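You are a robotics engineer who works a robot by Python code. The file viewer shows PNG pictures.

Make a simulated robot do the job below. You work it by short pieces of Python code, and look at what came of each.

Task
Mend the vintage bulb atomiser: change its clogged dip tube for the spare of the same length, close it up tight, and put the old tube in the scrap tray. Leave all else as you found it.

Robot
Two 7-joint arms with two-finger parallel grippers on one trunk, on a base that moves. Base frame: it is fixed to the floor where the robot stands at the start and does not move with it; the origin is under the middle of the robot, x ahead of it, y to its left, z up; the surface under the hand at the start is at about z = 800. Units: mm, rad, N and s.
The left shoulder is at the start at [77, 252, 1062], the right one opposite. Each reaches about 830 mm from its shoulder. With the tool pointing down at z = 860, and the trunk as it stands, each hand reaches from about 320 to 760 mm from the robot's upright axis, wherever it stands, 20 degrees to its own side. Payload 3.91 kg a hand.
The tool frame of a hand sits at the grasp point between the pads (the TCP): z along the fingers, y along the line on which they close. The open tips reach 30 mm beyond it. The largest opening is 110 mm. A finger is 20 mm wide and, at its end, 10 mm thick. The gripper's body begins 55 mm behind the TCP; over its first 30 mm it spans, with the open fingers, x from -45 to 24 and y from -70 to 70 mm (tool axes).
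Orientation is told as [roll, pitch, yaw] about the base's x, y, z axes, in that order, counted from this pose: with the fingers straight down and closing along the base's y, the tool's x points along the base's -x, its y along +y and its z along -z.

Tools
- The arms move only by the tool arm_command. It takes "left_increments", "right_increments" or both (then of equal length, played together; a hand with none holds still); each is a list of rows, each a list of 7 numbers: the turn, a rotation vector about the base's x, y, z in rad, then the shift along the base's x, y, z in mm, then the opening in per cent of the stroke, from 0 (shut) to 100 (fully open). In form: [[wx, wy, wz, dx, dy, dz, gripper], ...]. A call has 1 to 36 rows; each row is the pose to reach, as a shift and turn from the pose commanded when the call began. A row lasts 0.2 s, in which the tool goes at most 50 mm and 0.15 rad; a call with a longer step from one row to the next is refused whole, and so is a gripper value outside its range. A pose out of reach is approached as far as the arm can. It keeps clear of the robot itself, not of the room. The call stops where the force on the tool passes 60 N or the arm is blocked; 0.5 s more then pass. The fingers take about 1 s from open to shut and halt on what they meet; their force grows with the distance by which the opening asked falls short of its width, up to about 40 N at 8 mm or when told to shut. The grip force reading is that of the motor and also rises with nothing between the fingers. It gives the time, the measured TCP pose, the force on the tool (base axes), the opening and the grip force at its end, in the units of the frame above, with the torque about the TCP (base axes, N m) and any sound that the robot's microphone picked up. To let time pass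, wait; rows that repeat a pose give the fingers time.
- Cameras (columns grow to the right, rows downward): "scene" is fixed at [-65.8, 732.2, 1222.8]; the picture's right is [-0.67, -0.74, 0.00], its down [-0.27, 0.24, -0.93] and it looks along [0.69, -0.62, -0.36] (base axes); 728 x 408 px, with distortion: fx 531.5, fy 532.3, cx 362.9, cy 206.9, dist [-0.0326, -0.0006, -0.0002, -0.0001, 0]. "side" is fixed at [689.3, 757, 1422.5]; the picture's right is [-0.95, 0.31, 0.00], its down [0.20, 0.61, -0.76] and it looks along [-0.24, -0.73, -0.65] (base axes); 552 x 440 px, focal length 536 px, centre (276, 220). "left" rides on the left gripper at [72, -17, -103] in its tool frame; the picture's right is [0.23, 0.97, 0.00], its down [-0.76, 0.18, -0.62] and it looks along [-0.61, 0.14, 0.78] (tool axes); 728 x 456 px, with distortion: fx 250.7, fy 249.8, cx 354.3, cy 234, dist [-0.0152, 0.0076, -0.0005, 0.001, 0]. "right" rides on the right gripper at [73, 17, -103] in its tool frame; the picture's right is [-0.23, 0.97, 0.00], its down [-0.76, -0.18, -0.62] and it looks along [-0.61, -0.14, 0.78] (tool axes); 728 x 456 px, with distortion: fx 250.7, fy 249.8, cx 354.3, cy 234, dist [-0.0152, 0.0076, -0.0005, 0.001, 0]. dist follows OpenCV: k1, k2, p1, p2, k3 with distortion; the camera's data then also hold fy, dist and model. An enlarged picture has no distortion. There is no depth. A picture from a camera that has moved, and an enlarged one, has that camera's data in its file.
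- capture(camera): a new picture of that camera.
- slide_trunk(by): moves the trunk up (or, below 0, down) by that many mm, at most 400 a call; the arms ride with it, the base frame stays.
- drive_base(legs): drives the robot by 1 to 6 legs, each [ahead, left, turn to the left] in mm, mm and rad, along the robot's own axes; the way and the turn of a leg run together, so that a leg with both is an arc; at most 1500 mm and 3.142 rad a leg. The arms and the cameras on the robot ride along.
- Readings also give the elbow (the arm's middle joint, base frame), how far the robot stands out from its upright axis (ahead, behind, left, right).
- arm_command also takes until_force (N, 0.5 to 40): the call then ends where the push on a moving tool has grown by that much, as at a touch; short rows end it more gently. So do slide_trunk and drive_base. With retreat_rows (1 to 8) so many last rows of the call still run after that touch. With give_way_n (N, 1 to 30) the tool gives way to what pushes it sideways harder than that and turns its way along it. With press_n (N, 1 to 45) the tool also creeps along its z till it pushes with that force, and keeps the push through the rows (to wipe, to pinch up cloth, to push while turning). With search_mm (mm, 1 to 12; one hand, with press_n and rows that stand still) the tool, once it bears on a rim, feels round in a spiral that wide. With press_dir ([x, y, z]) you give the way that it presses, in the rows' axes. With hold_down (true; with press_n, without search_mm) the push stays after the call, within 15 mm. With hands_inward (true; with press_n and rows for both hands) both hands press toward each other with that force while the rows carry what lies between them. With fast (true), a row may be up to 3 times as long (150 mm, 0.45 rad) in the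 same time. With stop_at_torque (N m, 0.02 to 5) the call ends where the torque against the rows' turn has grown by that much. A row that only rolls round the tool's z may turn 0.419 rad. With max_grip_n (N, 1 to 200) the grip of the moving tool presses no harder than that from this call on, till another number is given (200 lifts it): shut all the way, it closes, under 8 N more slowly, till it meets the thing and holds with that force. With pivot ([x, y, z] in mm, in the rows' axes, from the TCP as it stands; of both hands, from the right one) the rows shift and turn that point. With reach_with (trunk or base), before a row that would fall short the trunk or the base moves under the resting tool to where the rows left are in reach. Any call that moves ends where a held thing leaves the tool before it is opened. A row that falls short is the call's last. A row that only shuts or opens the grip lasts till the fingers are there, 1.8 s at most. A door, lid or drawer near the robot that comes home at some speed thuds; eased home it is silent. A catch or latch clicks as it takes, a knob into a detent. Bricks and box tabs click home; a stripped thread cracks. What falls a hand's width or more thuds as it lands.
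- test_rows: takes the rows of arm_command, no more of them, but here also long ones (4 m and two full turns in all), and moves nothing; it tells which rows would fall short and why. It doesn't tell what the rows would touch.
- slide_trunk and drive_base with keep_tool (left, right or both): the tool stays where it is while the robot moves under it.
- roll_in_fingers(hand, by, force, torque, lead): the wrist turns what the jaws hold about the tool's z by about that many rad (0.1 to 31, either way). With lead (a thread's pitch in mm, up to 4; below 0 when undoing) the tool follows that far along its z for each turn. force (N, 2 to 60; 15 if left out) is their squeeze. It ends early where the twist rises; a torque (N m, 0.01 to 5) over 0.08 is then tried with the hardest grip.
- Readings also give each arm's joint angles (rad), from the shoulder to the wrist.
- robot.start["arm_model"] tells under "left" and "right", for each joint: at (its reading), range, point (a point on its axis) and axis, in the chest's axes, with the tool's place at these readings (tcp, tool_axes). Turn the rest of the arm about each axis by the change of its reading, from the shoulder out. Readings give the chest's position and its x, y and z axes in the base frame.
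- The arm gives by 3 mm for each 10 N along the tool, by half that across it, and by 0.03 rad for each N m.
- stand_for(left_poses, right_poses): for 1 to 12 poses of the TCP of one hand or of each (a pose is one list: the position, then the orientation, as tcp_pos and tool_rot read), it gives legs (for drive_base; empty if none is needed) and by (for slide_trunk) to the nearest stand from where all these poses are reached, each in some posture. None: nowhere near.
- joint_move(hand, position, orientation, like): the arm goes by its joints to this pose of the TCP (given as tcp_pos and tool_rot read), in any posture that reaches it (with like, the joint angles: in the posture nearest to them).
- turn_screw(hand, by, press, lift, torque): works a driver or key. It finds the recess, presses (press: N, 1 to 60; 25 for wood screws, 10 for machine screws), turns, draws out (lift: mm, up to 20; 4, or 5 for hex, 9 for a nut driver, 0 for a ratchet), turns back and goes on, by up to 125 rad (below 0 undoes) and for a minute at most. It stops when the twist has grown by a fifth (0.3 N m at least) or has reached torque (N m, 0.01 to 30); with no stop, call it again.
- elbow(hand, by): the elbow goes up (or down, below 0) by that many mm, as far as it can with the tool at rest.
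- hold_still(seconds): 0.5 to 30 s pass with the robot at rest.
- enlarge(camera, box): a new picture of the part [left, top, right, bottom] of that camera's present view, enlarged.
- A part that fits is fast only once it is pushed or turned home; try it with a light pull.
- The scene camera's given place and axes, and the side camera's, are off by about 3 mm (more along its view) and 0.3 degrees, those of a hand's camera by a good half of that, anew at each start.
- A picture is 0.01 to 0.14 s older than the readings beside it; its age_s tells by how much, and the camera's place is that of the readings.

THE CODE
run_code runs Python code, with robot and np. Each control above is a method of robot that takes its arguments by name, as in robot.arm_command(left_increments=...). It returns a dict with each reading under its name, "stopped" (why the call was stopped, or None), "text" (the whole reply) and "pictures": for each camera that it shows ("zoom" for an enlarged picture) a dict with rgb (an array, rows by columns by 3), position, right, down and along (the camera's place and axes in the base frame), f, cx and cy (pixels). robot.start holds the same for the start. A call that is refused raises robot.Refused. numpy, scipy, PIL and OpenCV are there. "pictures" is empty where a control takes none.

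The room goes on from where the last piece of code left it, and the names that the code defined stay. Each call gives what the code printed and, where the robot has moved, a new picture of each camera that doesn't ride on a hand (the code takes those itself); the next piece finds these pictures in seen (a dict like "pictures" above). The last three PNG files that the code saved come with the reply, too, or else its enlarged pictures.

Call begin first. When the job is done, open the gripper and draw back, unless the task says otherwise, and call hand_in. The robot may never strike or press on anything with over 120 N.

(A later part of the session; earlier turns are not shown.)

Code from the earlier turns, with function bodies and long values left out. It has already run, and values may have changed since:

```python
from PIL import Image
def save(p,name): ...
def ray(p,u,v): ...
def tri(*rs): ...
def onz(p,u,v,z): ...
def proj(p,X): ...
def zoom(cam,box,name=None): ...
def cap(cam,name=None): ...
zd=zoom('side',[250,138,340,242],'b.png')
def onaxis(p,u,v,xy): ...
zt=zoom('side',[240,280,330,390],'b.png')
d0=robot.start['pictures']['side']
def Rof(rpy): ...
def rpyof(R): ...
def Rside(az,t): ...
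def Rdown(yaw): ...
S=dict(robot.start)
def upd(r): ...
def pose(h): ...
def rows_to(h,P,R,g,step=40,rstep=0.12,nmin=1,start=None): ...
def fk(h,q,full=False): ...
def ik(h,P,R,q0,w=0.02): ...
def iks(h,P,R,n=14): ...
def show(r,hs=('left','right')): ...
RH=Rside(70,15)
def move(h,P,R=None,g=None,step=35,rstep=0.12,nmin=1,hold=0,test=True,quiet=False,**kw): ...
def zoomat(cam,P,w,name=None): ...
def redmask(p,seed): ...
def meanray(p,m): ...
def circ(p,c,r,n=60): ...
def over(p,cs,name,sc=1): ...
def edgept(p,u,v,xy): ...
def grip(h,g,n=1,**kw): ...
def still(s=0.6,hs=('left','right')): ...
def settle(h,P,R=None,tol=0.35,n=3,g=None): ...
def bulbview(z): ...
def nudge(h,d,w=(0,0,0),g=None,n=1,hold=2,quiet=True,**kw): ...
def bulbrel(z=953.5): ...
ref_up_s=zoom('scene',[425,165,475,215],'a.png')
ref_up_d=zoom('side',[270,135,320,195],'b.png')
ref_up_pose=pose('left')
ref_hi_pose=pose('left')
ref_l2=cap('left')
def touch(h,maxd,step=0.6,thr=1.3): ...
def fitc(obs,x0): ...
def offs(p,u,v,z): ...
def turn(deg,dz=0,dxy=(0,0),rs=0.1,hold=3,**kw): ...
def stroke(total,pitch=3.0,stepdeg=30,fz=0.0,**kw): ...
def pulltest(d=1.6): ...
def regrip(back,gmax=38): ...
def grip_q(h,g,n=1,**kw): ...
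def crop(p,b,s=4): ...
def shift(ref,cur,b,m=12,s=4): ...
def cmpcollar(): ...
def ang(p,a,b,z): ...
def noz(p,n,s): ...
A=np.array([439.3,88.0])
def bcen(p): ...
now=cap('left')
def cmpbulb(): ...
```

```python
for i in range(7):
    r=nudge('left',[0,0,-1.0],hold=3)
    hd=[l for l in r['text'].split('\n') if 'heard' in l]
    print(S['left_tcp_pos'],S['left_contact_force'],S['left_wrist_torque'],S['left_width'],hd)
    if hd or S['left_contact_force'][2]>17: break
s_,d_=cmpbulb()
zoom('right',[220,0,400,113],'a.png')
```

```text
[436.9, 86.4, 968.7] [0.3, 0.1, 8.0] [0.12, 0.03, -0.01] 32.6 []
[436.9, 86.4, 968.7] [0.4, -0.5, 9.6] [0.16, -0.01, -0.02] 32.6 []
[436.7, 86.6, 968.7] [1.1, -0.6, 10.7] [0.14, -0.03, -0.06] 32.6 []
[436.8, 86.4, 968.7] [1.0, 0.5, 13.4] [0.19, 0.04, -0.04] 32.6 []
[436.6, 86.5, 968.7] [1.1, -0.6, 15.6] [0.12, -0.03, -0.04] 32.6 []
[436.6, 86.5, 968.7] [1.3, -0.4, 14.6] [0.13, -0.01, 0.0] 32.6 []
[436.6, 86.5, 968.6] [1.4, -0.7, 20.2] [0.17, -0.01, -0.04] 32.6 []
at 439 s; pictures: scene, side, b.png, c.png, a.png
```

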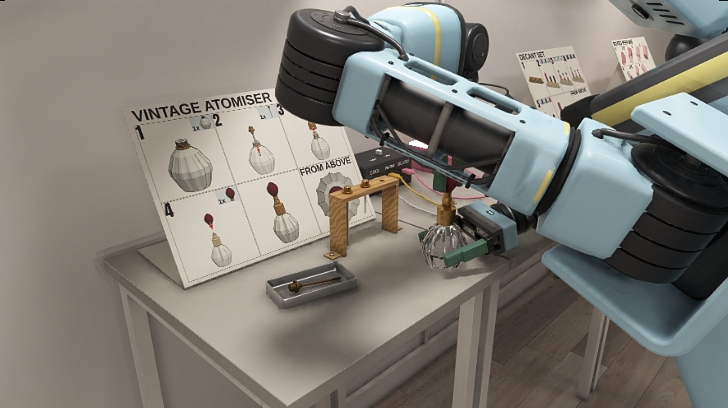

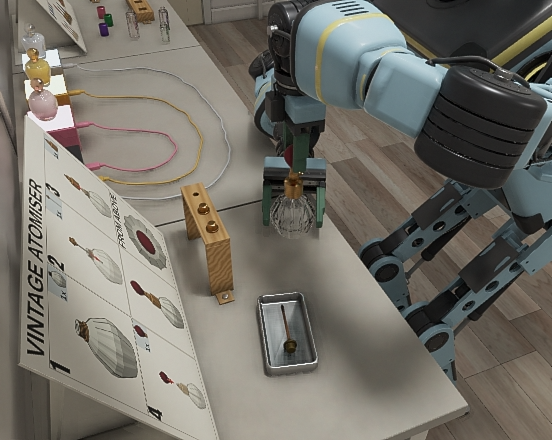

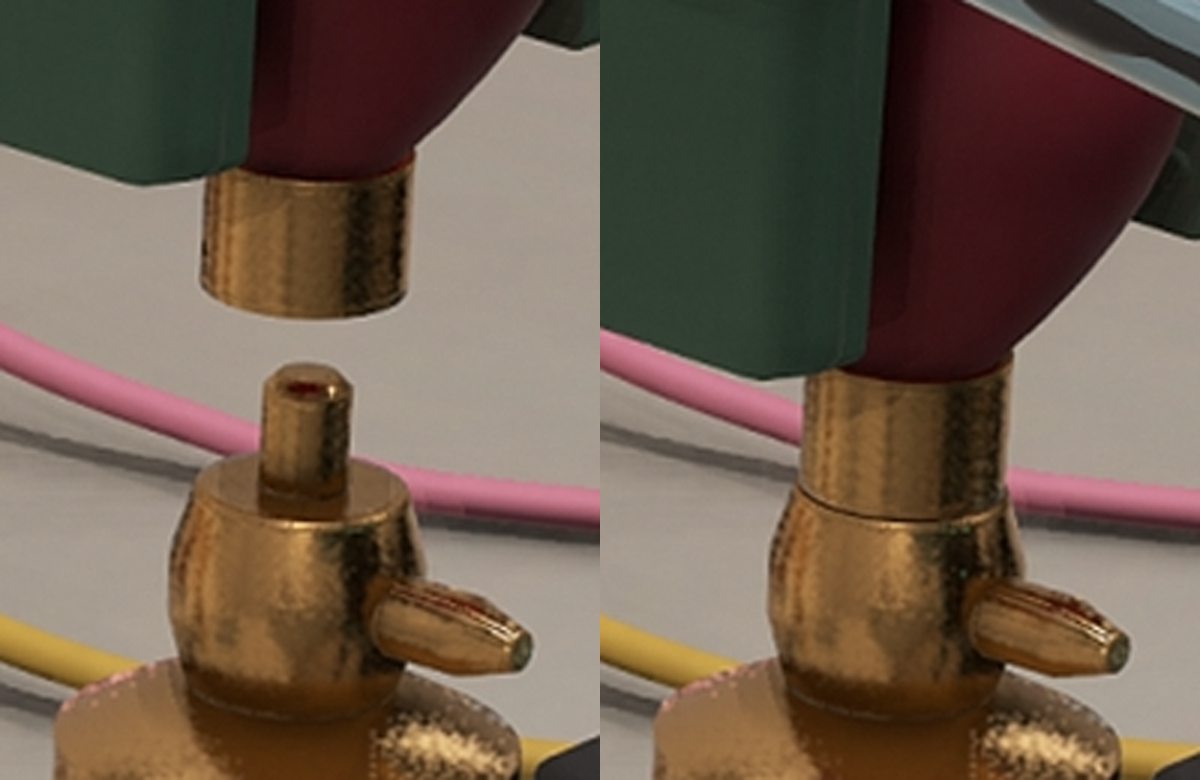

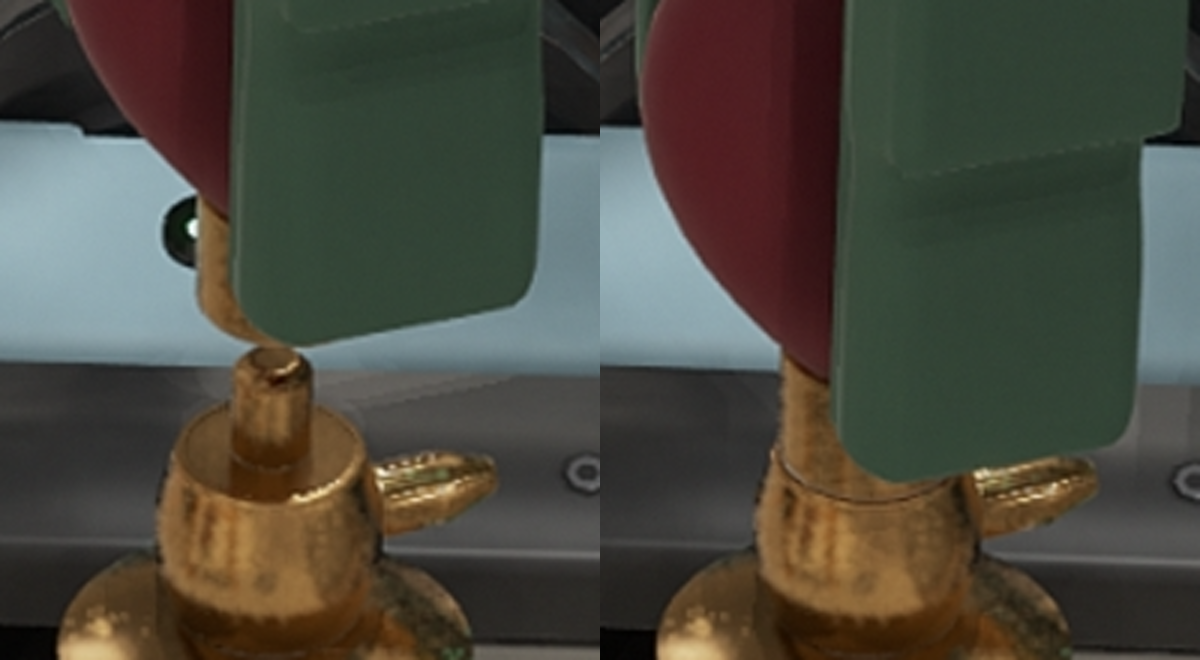

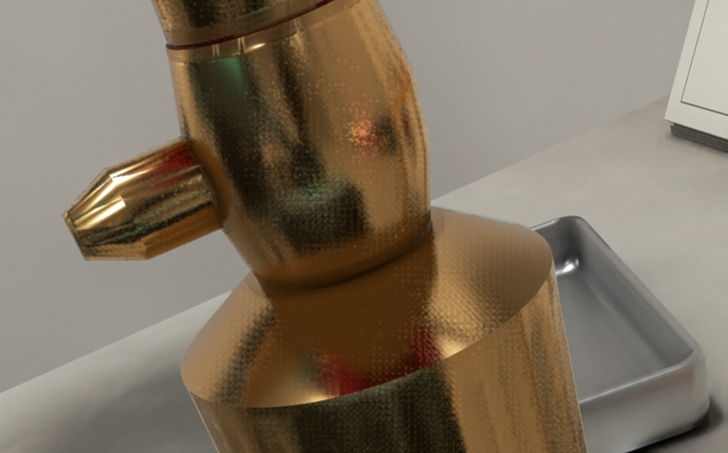

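```python
nudge('left',[0,0,5.0],n=3,hold=3,quiet=False)
for i in range(9):
    r=nudge('left',[0,0,1.0],hold=4)
    hd=[l for l in r['text'].split('\n') if 'heard' in l]
    print(S['left_tcp_pos'],S['left_contact_force'],'R',S['right_contact_force'],hd)
    if hd or S['left_contact_force'][2]<-5: break
s_,d_=cmpbulb()
zoom('right',[220,0,400,113],'a.png')
```

```text
t 439.8 stopped: None
  left [436.6, 86.6, 968.7] [-0.001, -0.01, -0.003] F [1.7, -1.6, 8.7] T [0.1, -0.07, -0.03] w 32.6 g 28.3
  >> left joints allow a turn about the tool's z of: [4.363, -1.745]
[436.8, 86.4, 968.7] [-0.6, -0.7, 6.1] R [-0.2, 0.6, -2.4] []
[436.8, 86.4, 968.7] [0.9, -0.4, 4.8] R [0.5, -0.2, -2.3] []
[436.8, 86.4, 968.7] [0.3, -0.2, 3.2] R [-0.5, -1.1, -1.2] []
[436.9, 86.5, 968.7] [0.8, -0.9, -0.6] R [-0.3, 0.4, -0.6] []
[437.1, 86.6, 968.7] [0.2, 0.1, -3.2] R [-0.3, 0.0, -0.6] []
[437.1, 87.0, 969.2] [0.3, -0.5, -6.2] R [-0.8, 1.0, 2.8] []
at 446 s; pictures: scene, side, b.png, c.png, a.png
```

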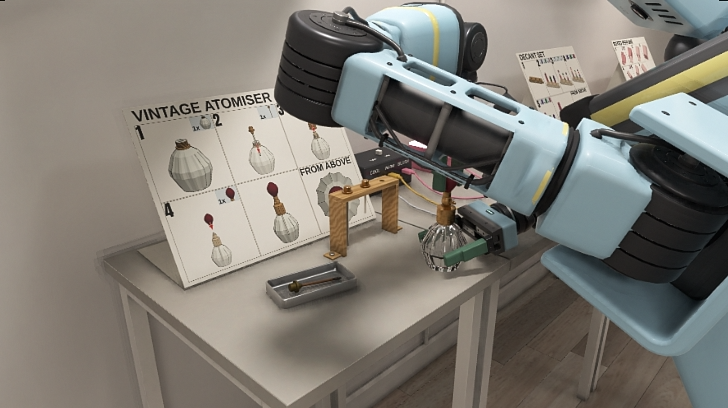

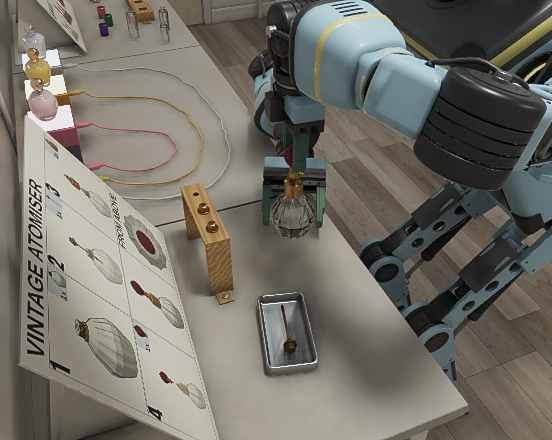

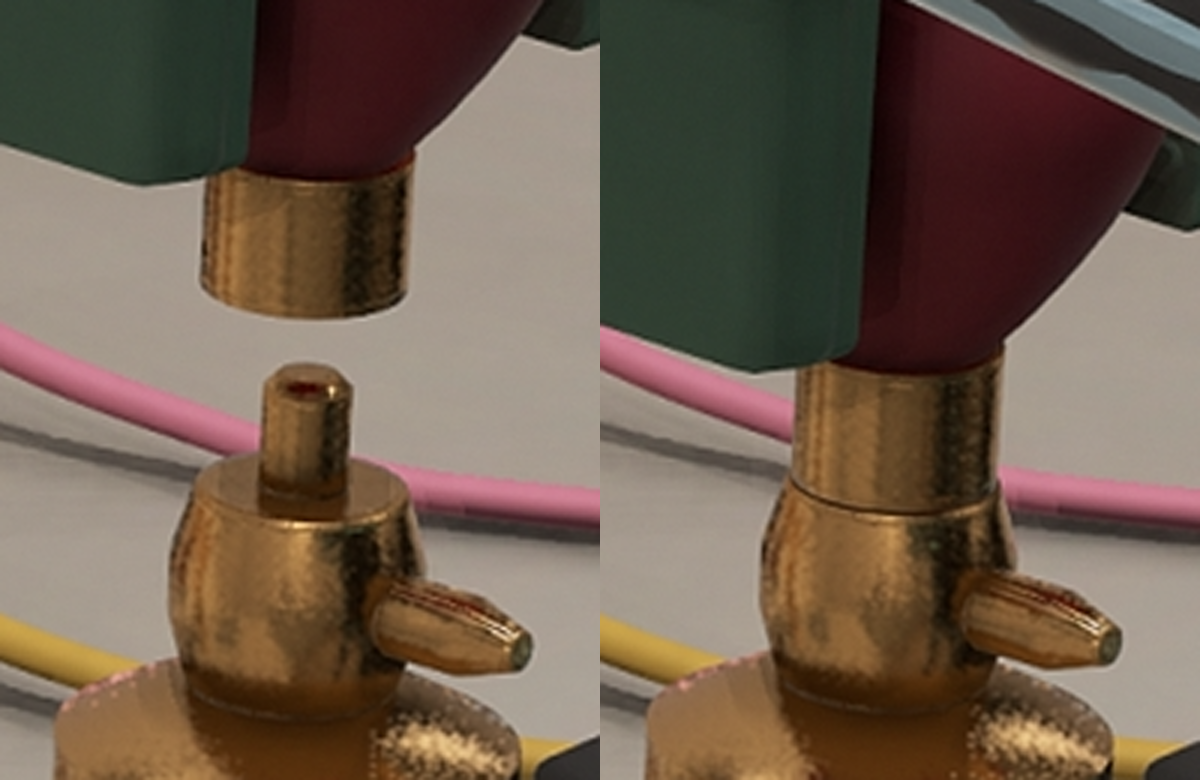

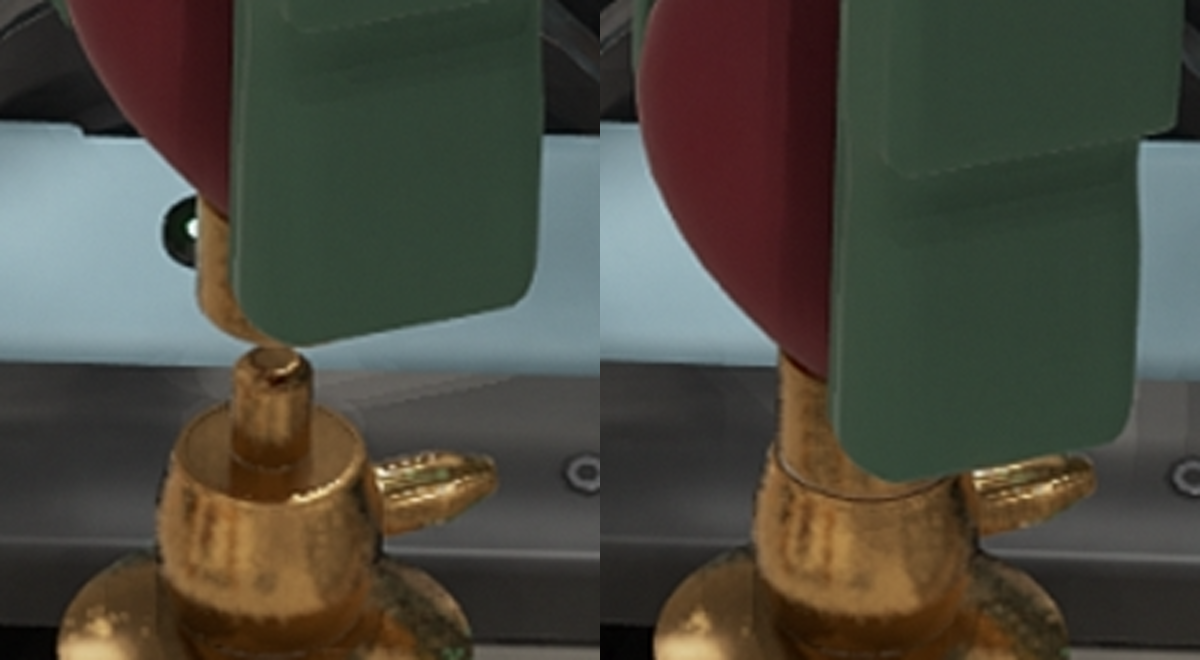

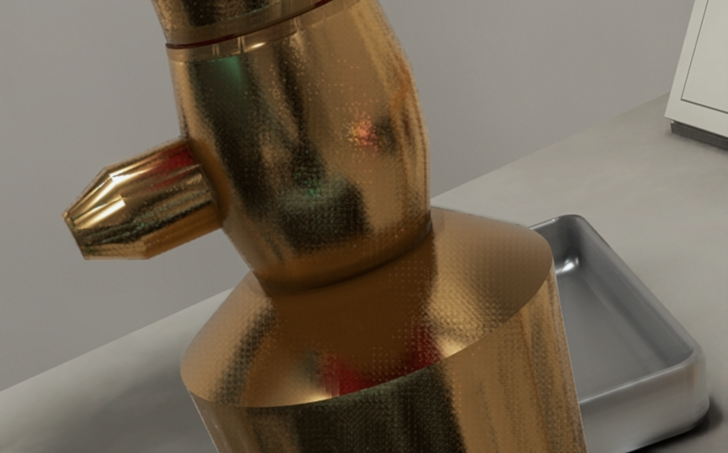

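```python
nudge('left',[0,0,-5.0],n=4,hold=3,quiet=False)
nudge('left',[0,0,2.3],n=2,hold=3,quiet=False)
grip_q('left',0,2,max_grip_n=6); grip('left',60,2)
nudge('left',[0,0,70],n=4,quiet=False)
move('left',[440,230,1080],Rdown(0),g=100,quiet=True)
still(0.8,('right',))
grip_q('right',0,3,max_grip_n=6); grip('right',80,2); grip('right',100,2)
pre=zoom('right',[220,0,460,280],'a.png')
nudge('right',-RH[:,2]*105+[0,0,4],n=10,quiet=False,until_force=4)
zoomat('right',[*A,890],330,'b.png')
```

```text
t 447.9 stopped: None
  left [436.8, 86.6, 968.7] [0.0, -0.01, -0.002] F [0.9, -1.4, 6.4] T [0.04, 0.0, 0.01] w 32.6 g 28.5
  >> left joints allow a turn about the tool's z of: [4.363, -1.745]
t 449.0 stopped: None
  left [437.0, 86.6, 968.7] [0.0, -0.008, -0.002] F [-0.7, -1.1, 0.1] T [0.01, -0.03, -0.02] w 32.6 g 28.3
  >> left joints allow a turn about the tool's z of: [4.363, -1.745]
t 450.4 stopped: None
  left [436.7, 86.9, 968.8] [-0.002, -0.01, -0.002] F [-0.1, 0.1, 0.5] T [0.01, -0.01, 0.02] w 66.3 g 0.0
  >> left joints allow a turn about the tool's z of: [4.363, -1.745]
t 451.7 stopped: None
  left [436.9, 87.4, 1040.6] [-0.002, -0.01, -0.004] F [0.5, 0.3, -0.5] T [0.0, -0.04, 0.0] w 66.3 g 0.0
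  >> left joints allow a turn about the tool's z of: [4.363, -1.745]
t 454.0 stopped: None
  right [436.5, 80.7, 840.0] [0.02, 1.328, -1.922] F [-0.8, -0.8, -0.2] T [0.01, -0.05, -0.03] w 79.3 g 30.7
t 455.4 stopped: None
  right [436.5, 80.7, 840.0] [0.02, 1.328, -1.92] F [-0.1, -1.1, -0.3] T [-0.02, -0.02, 0.0] w 88.8 g 0.1
  >> right joints allow a turn about the tool's z of: [3.84, -2.443]
t 456.2 stopped: None
  right [436.5, 80.7, 839.9] [0.02, 1.328, -1.92] F [0.6, 0.8, 0.7] T [-0.01, 0.03, -0.01] w 109.9 g 0.0
  >> right joints allow a turn about the tool's z of: [3.84, -2.443]
t 461.0 stopped: None
  right [401.4, -13.7, 872.0] [0.02, 1.328, -1.922] F [0.1, 0.3, 0.1] T [-0.04, 0.0, -0.01] w 109.9 g 0.0
  >> right joints allow a turn about the tool's z of: [5.76, -2.269]
at 461 s; pictures: scene, side, a.png, b.png
```

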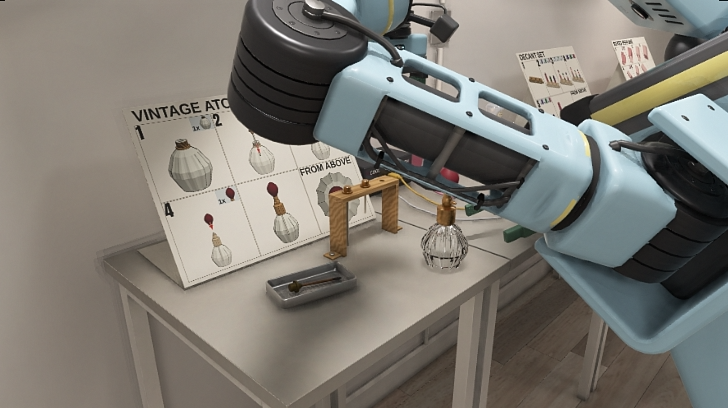

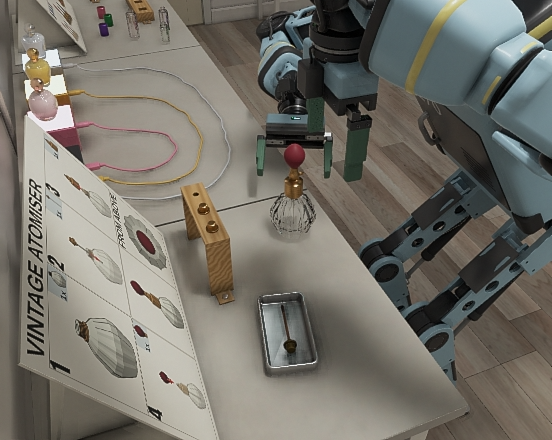

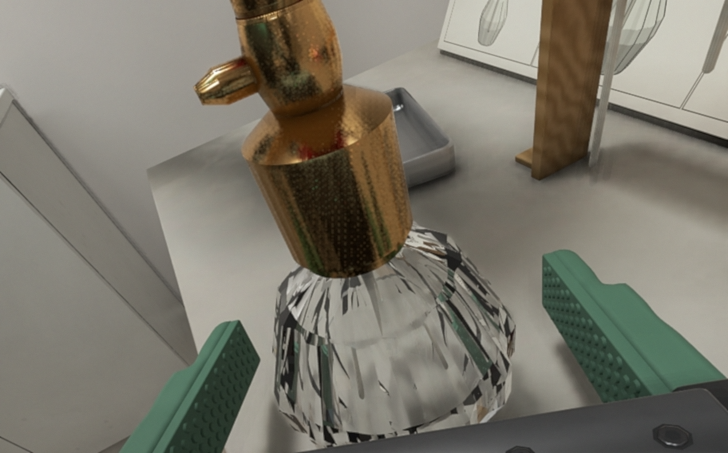

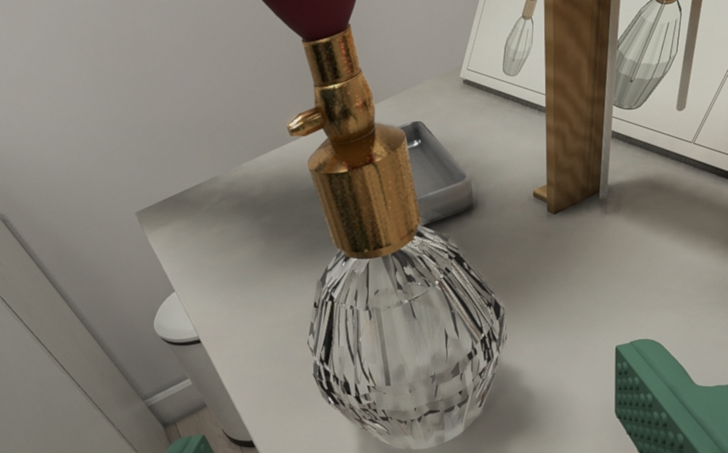

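```python
move('right',[430,-60,990],RH,step=25)
move('left',[440,260,1110],Rdown(0),quiet=True)
still(2.0)
zd2=zoom('side',[250,138,340,242]); Image.fromarray(np.hstack([zd['rgb'],zd2['rgb']])).save('a.png')
zt3=zoom('side',[240,280,330,390]); Image.fromarray(np.hstack([zt['rgb'],zt3['rgb']])).save('b.png')
d1=cap('side'); Image.fromarray(np.hstack([d0['rgb'],d1['rgb']])).save('c.png')
```

```text
t 462.7 stopped: None
  right [430.8, -59.6, 989.9] [-0.017, 1.313, -1.938] F [0.0, 0.3, -0.2] T [-0.01, 0.01, 0.02] w 109.9 g 0.1
  >> right joints allow a turn about the tool's z of: [6.109, -2.793]
t 465.4 stopped: None
  left [440.2, 259.8, 1108.2] [-0.001, -0.002, -0.003] F [0.4, -0.4, 0.1] T [0.01, 0.0, 0.01] w 110.3 g 0.1
  right [430.8, -59.5, 989.7] [-0.011, 1.312, -1.931] F [-1.0, 0.3, 0.0] T [-0.02, -0.01, -0.01] w 109.9 g 0.1
at 465 s; pictures: scene, side, a.png, b.png, c.png
```

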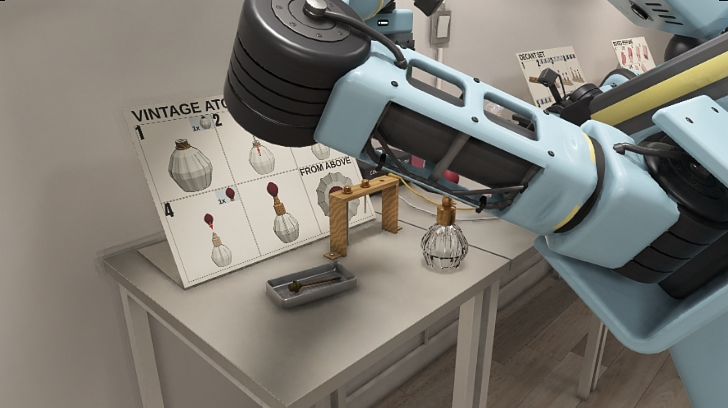

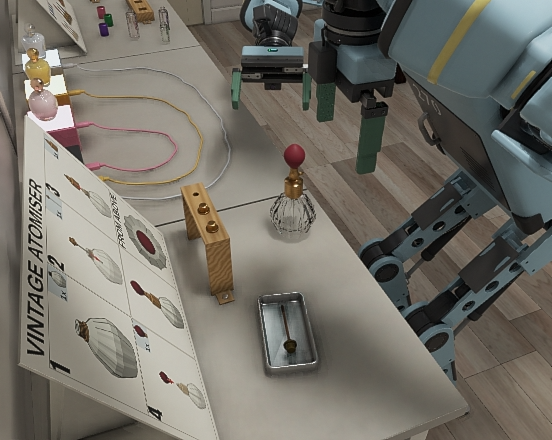

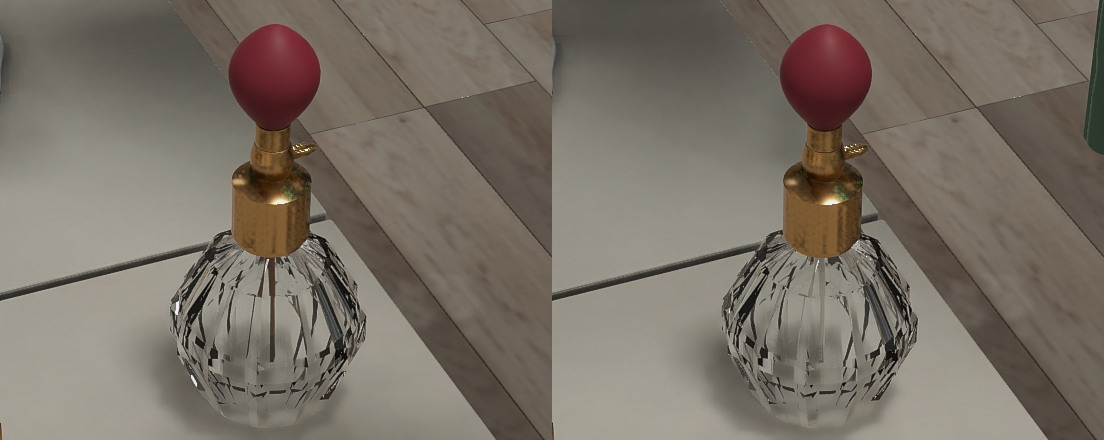

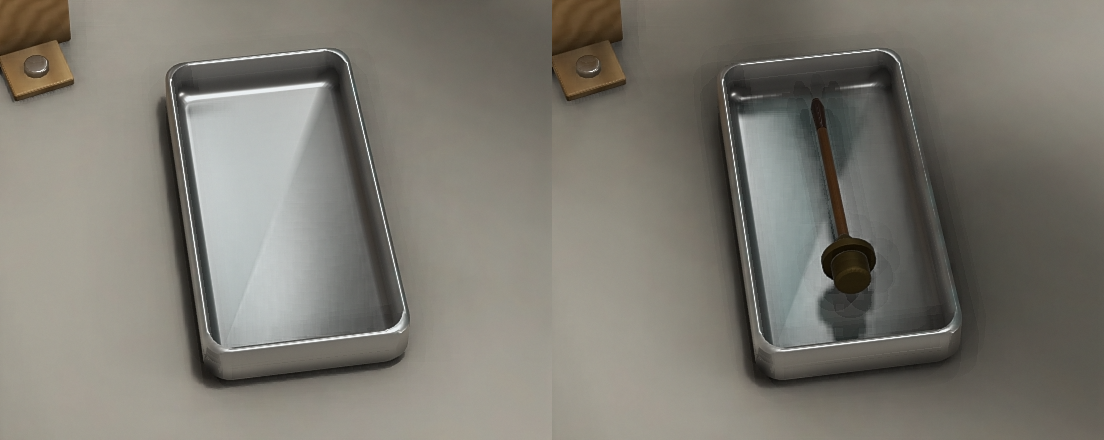

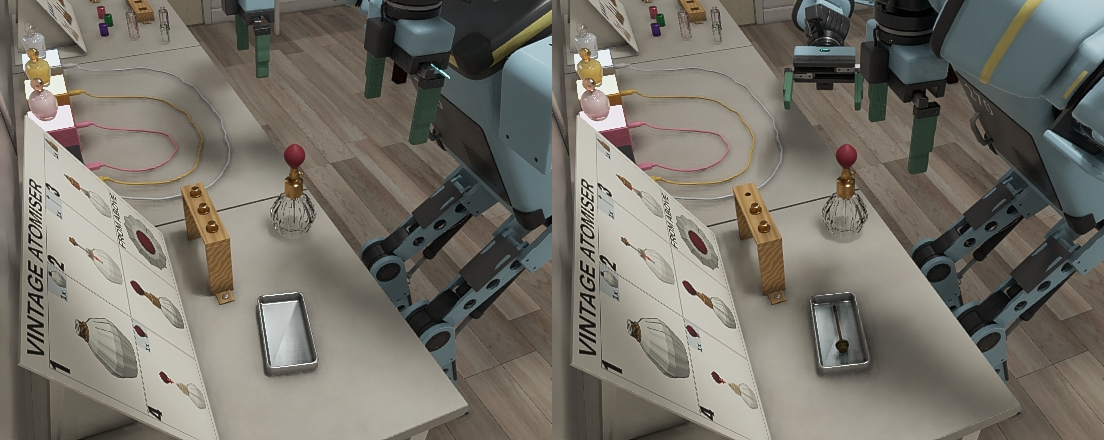

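Request:
hand_in()

```text
Handed in.
```

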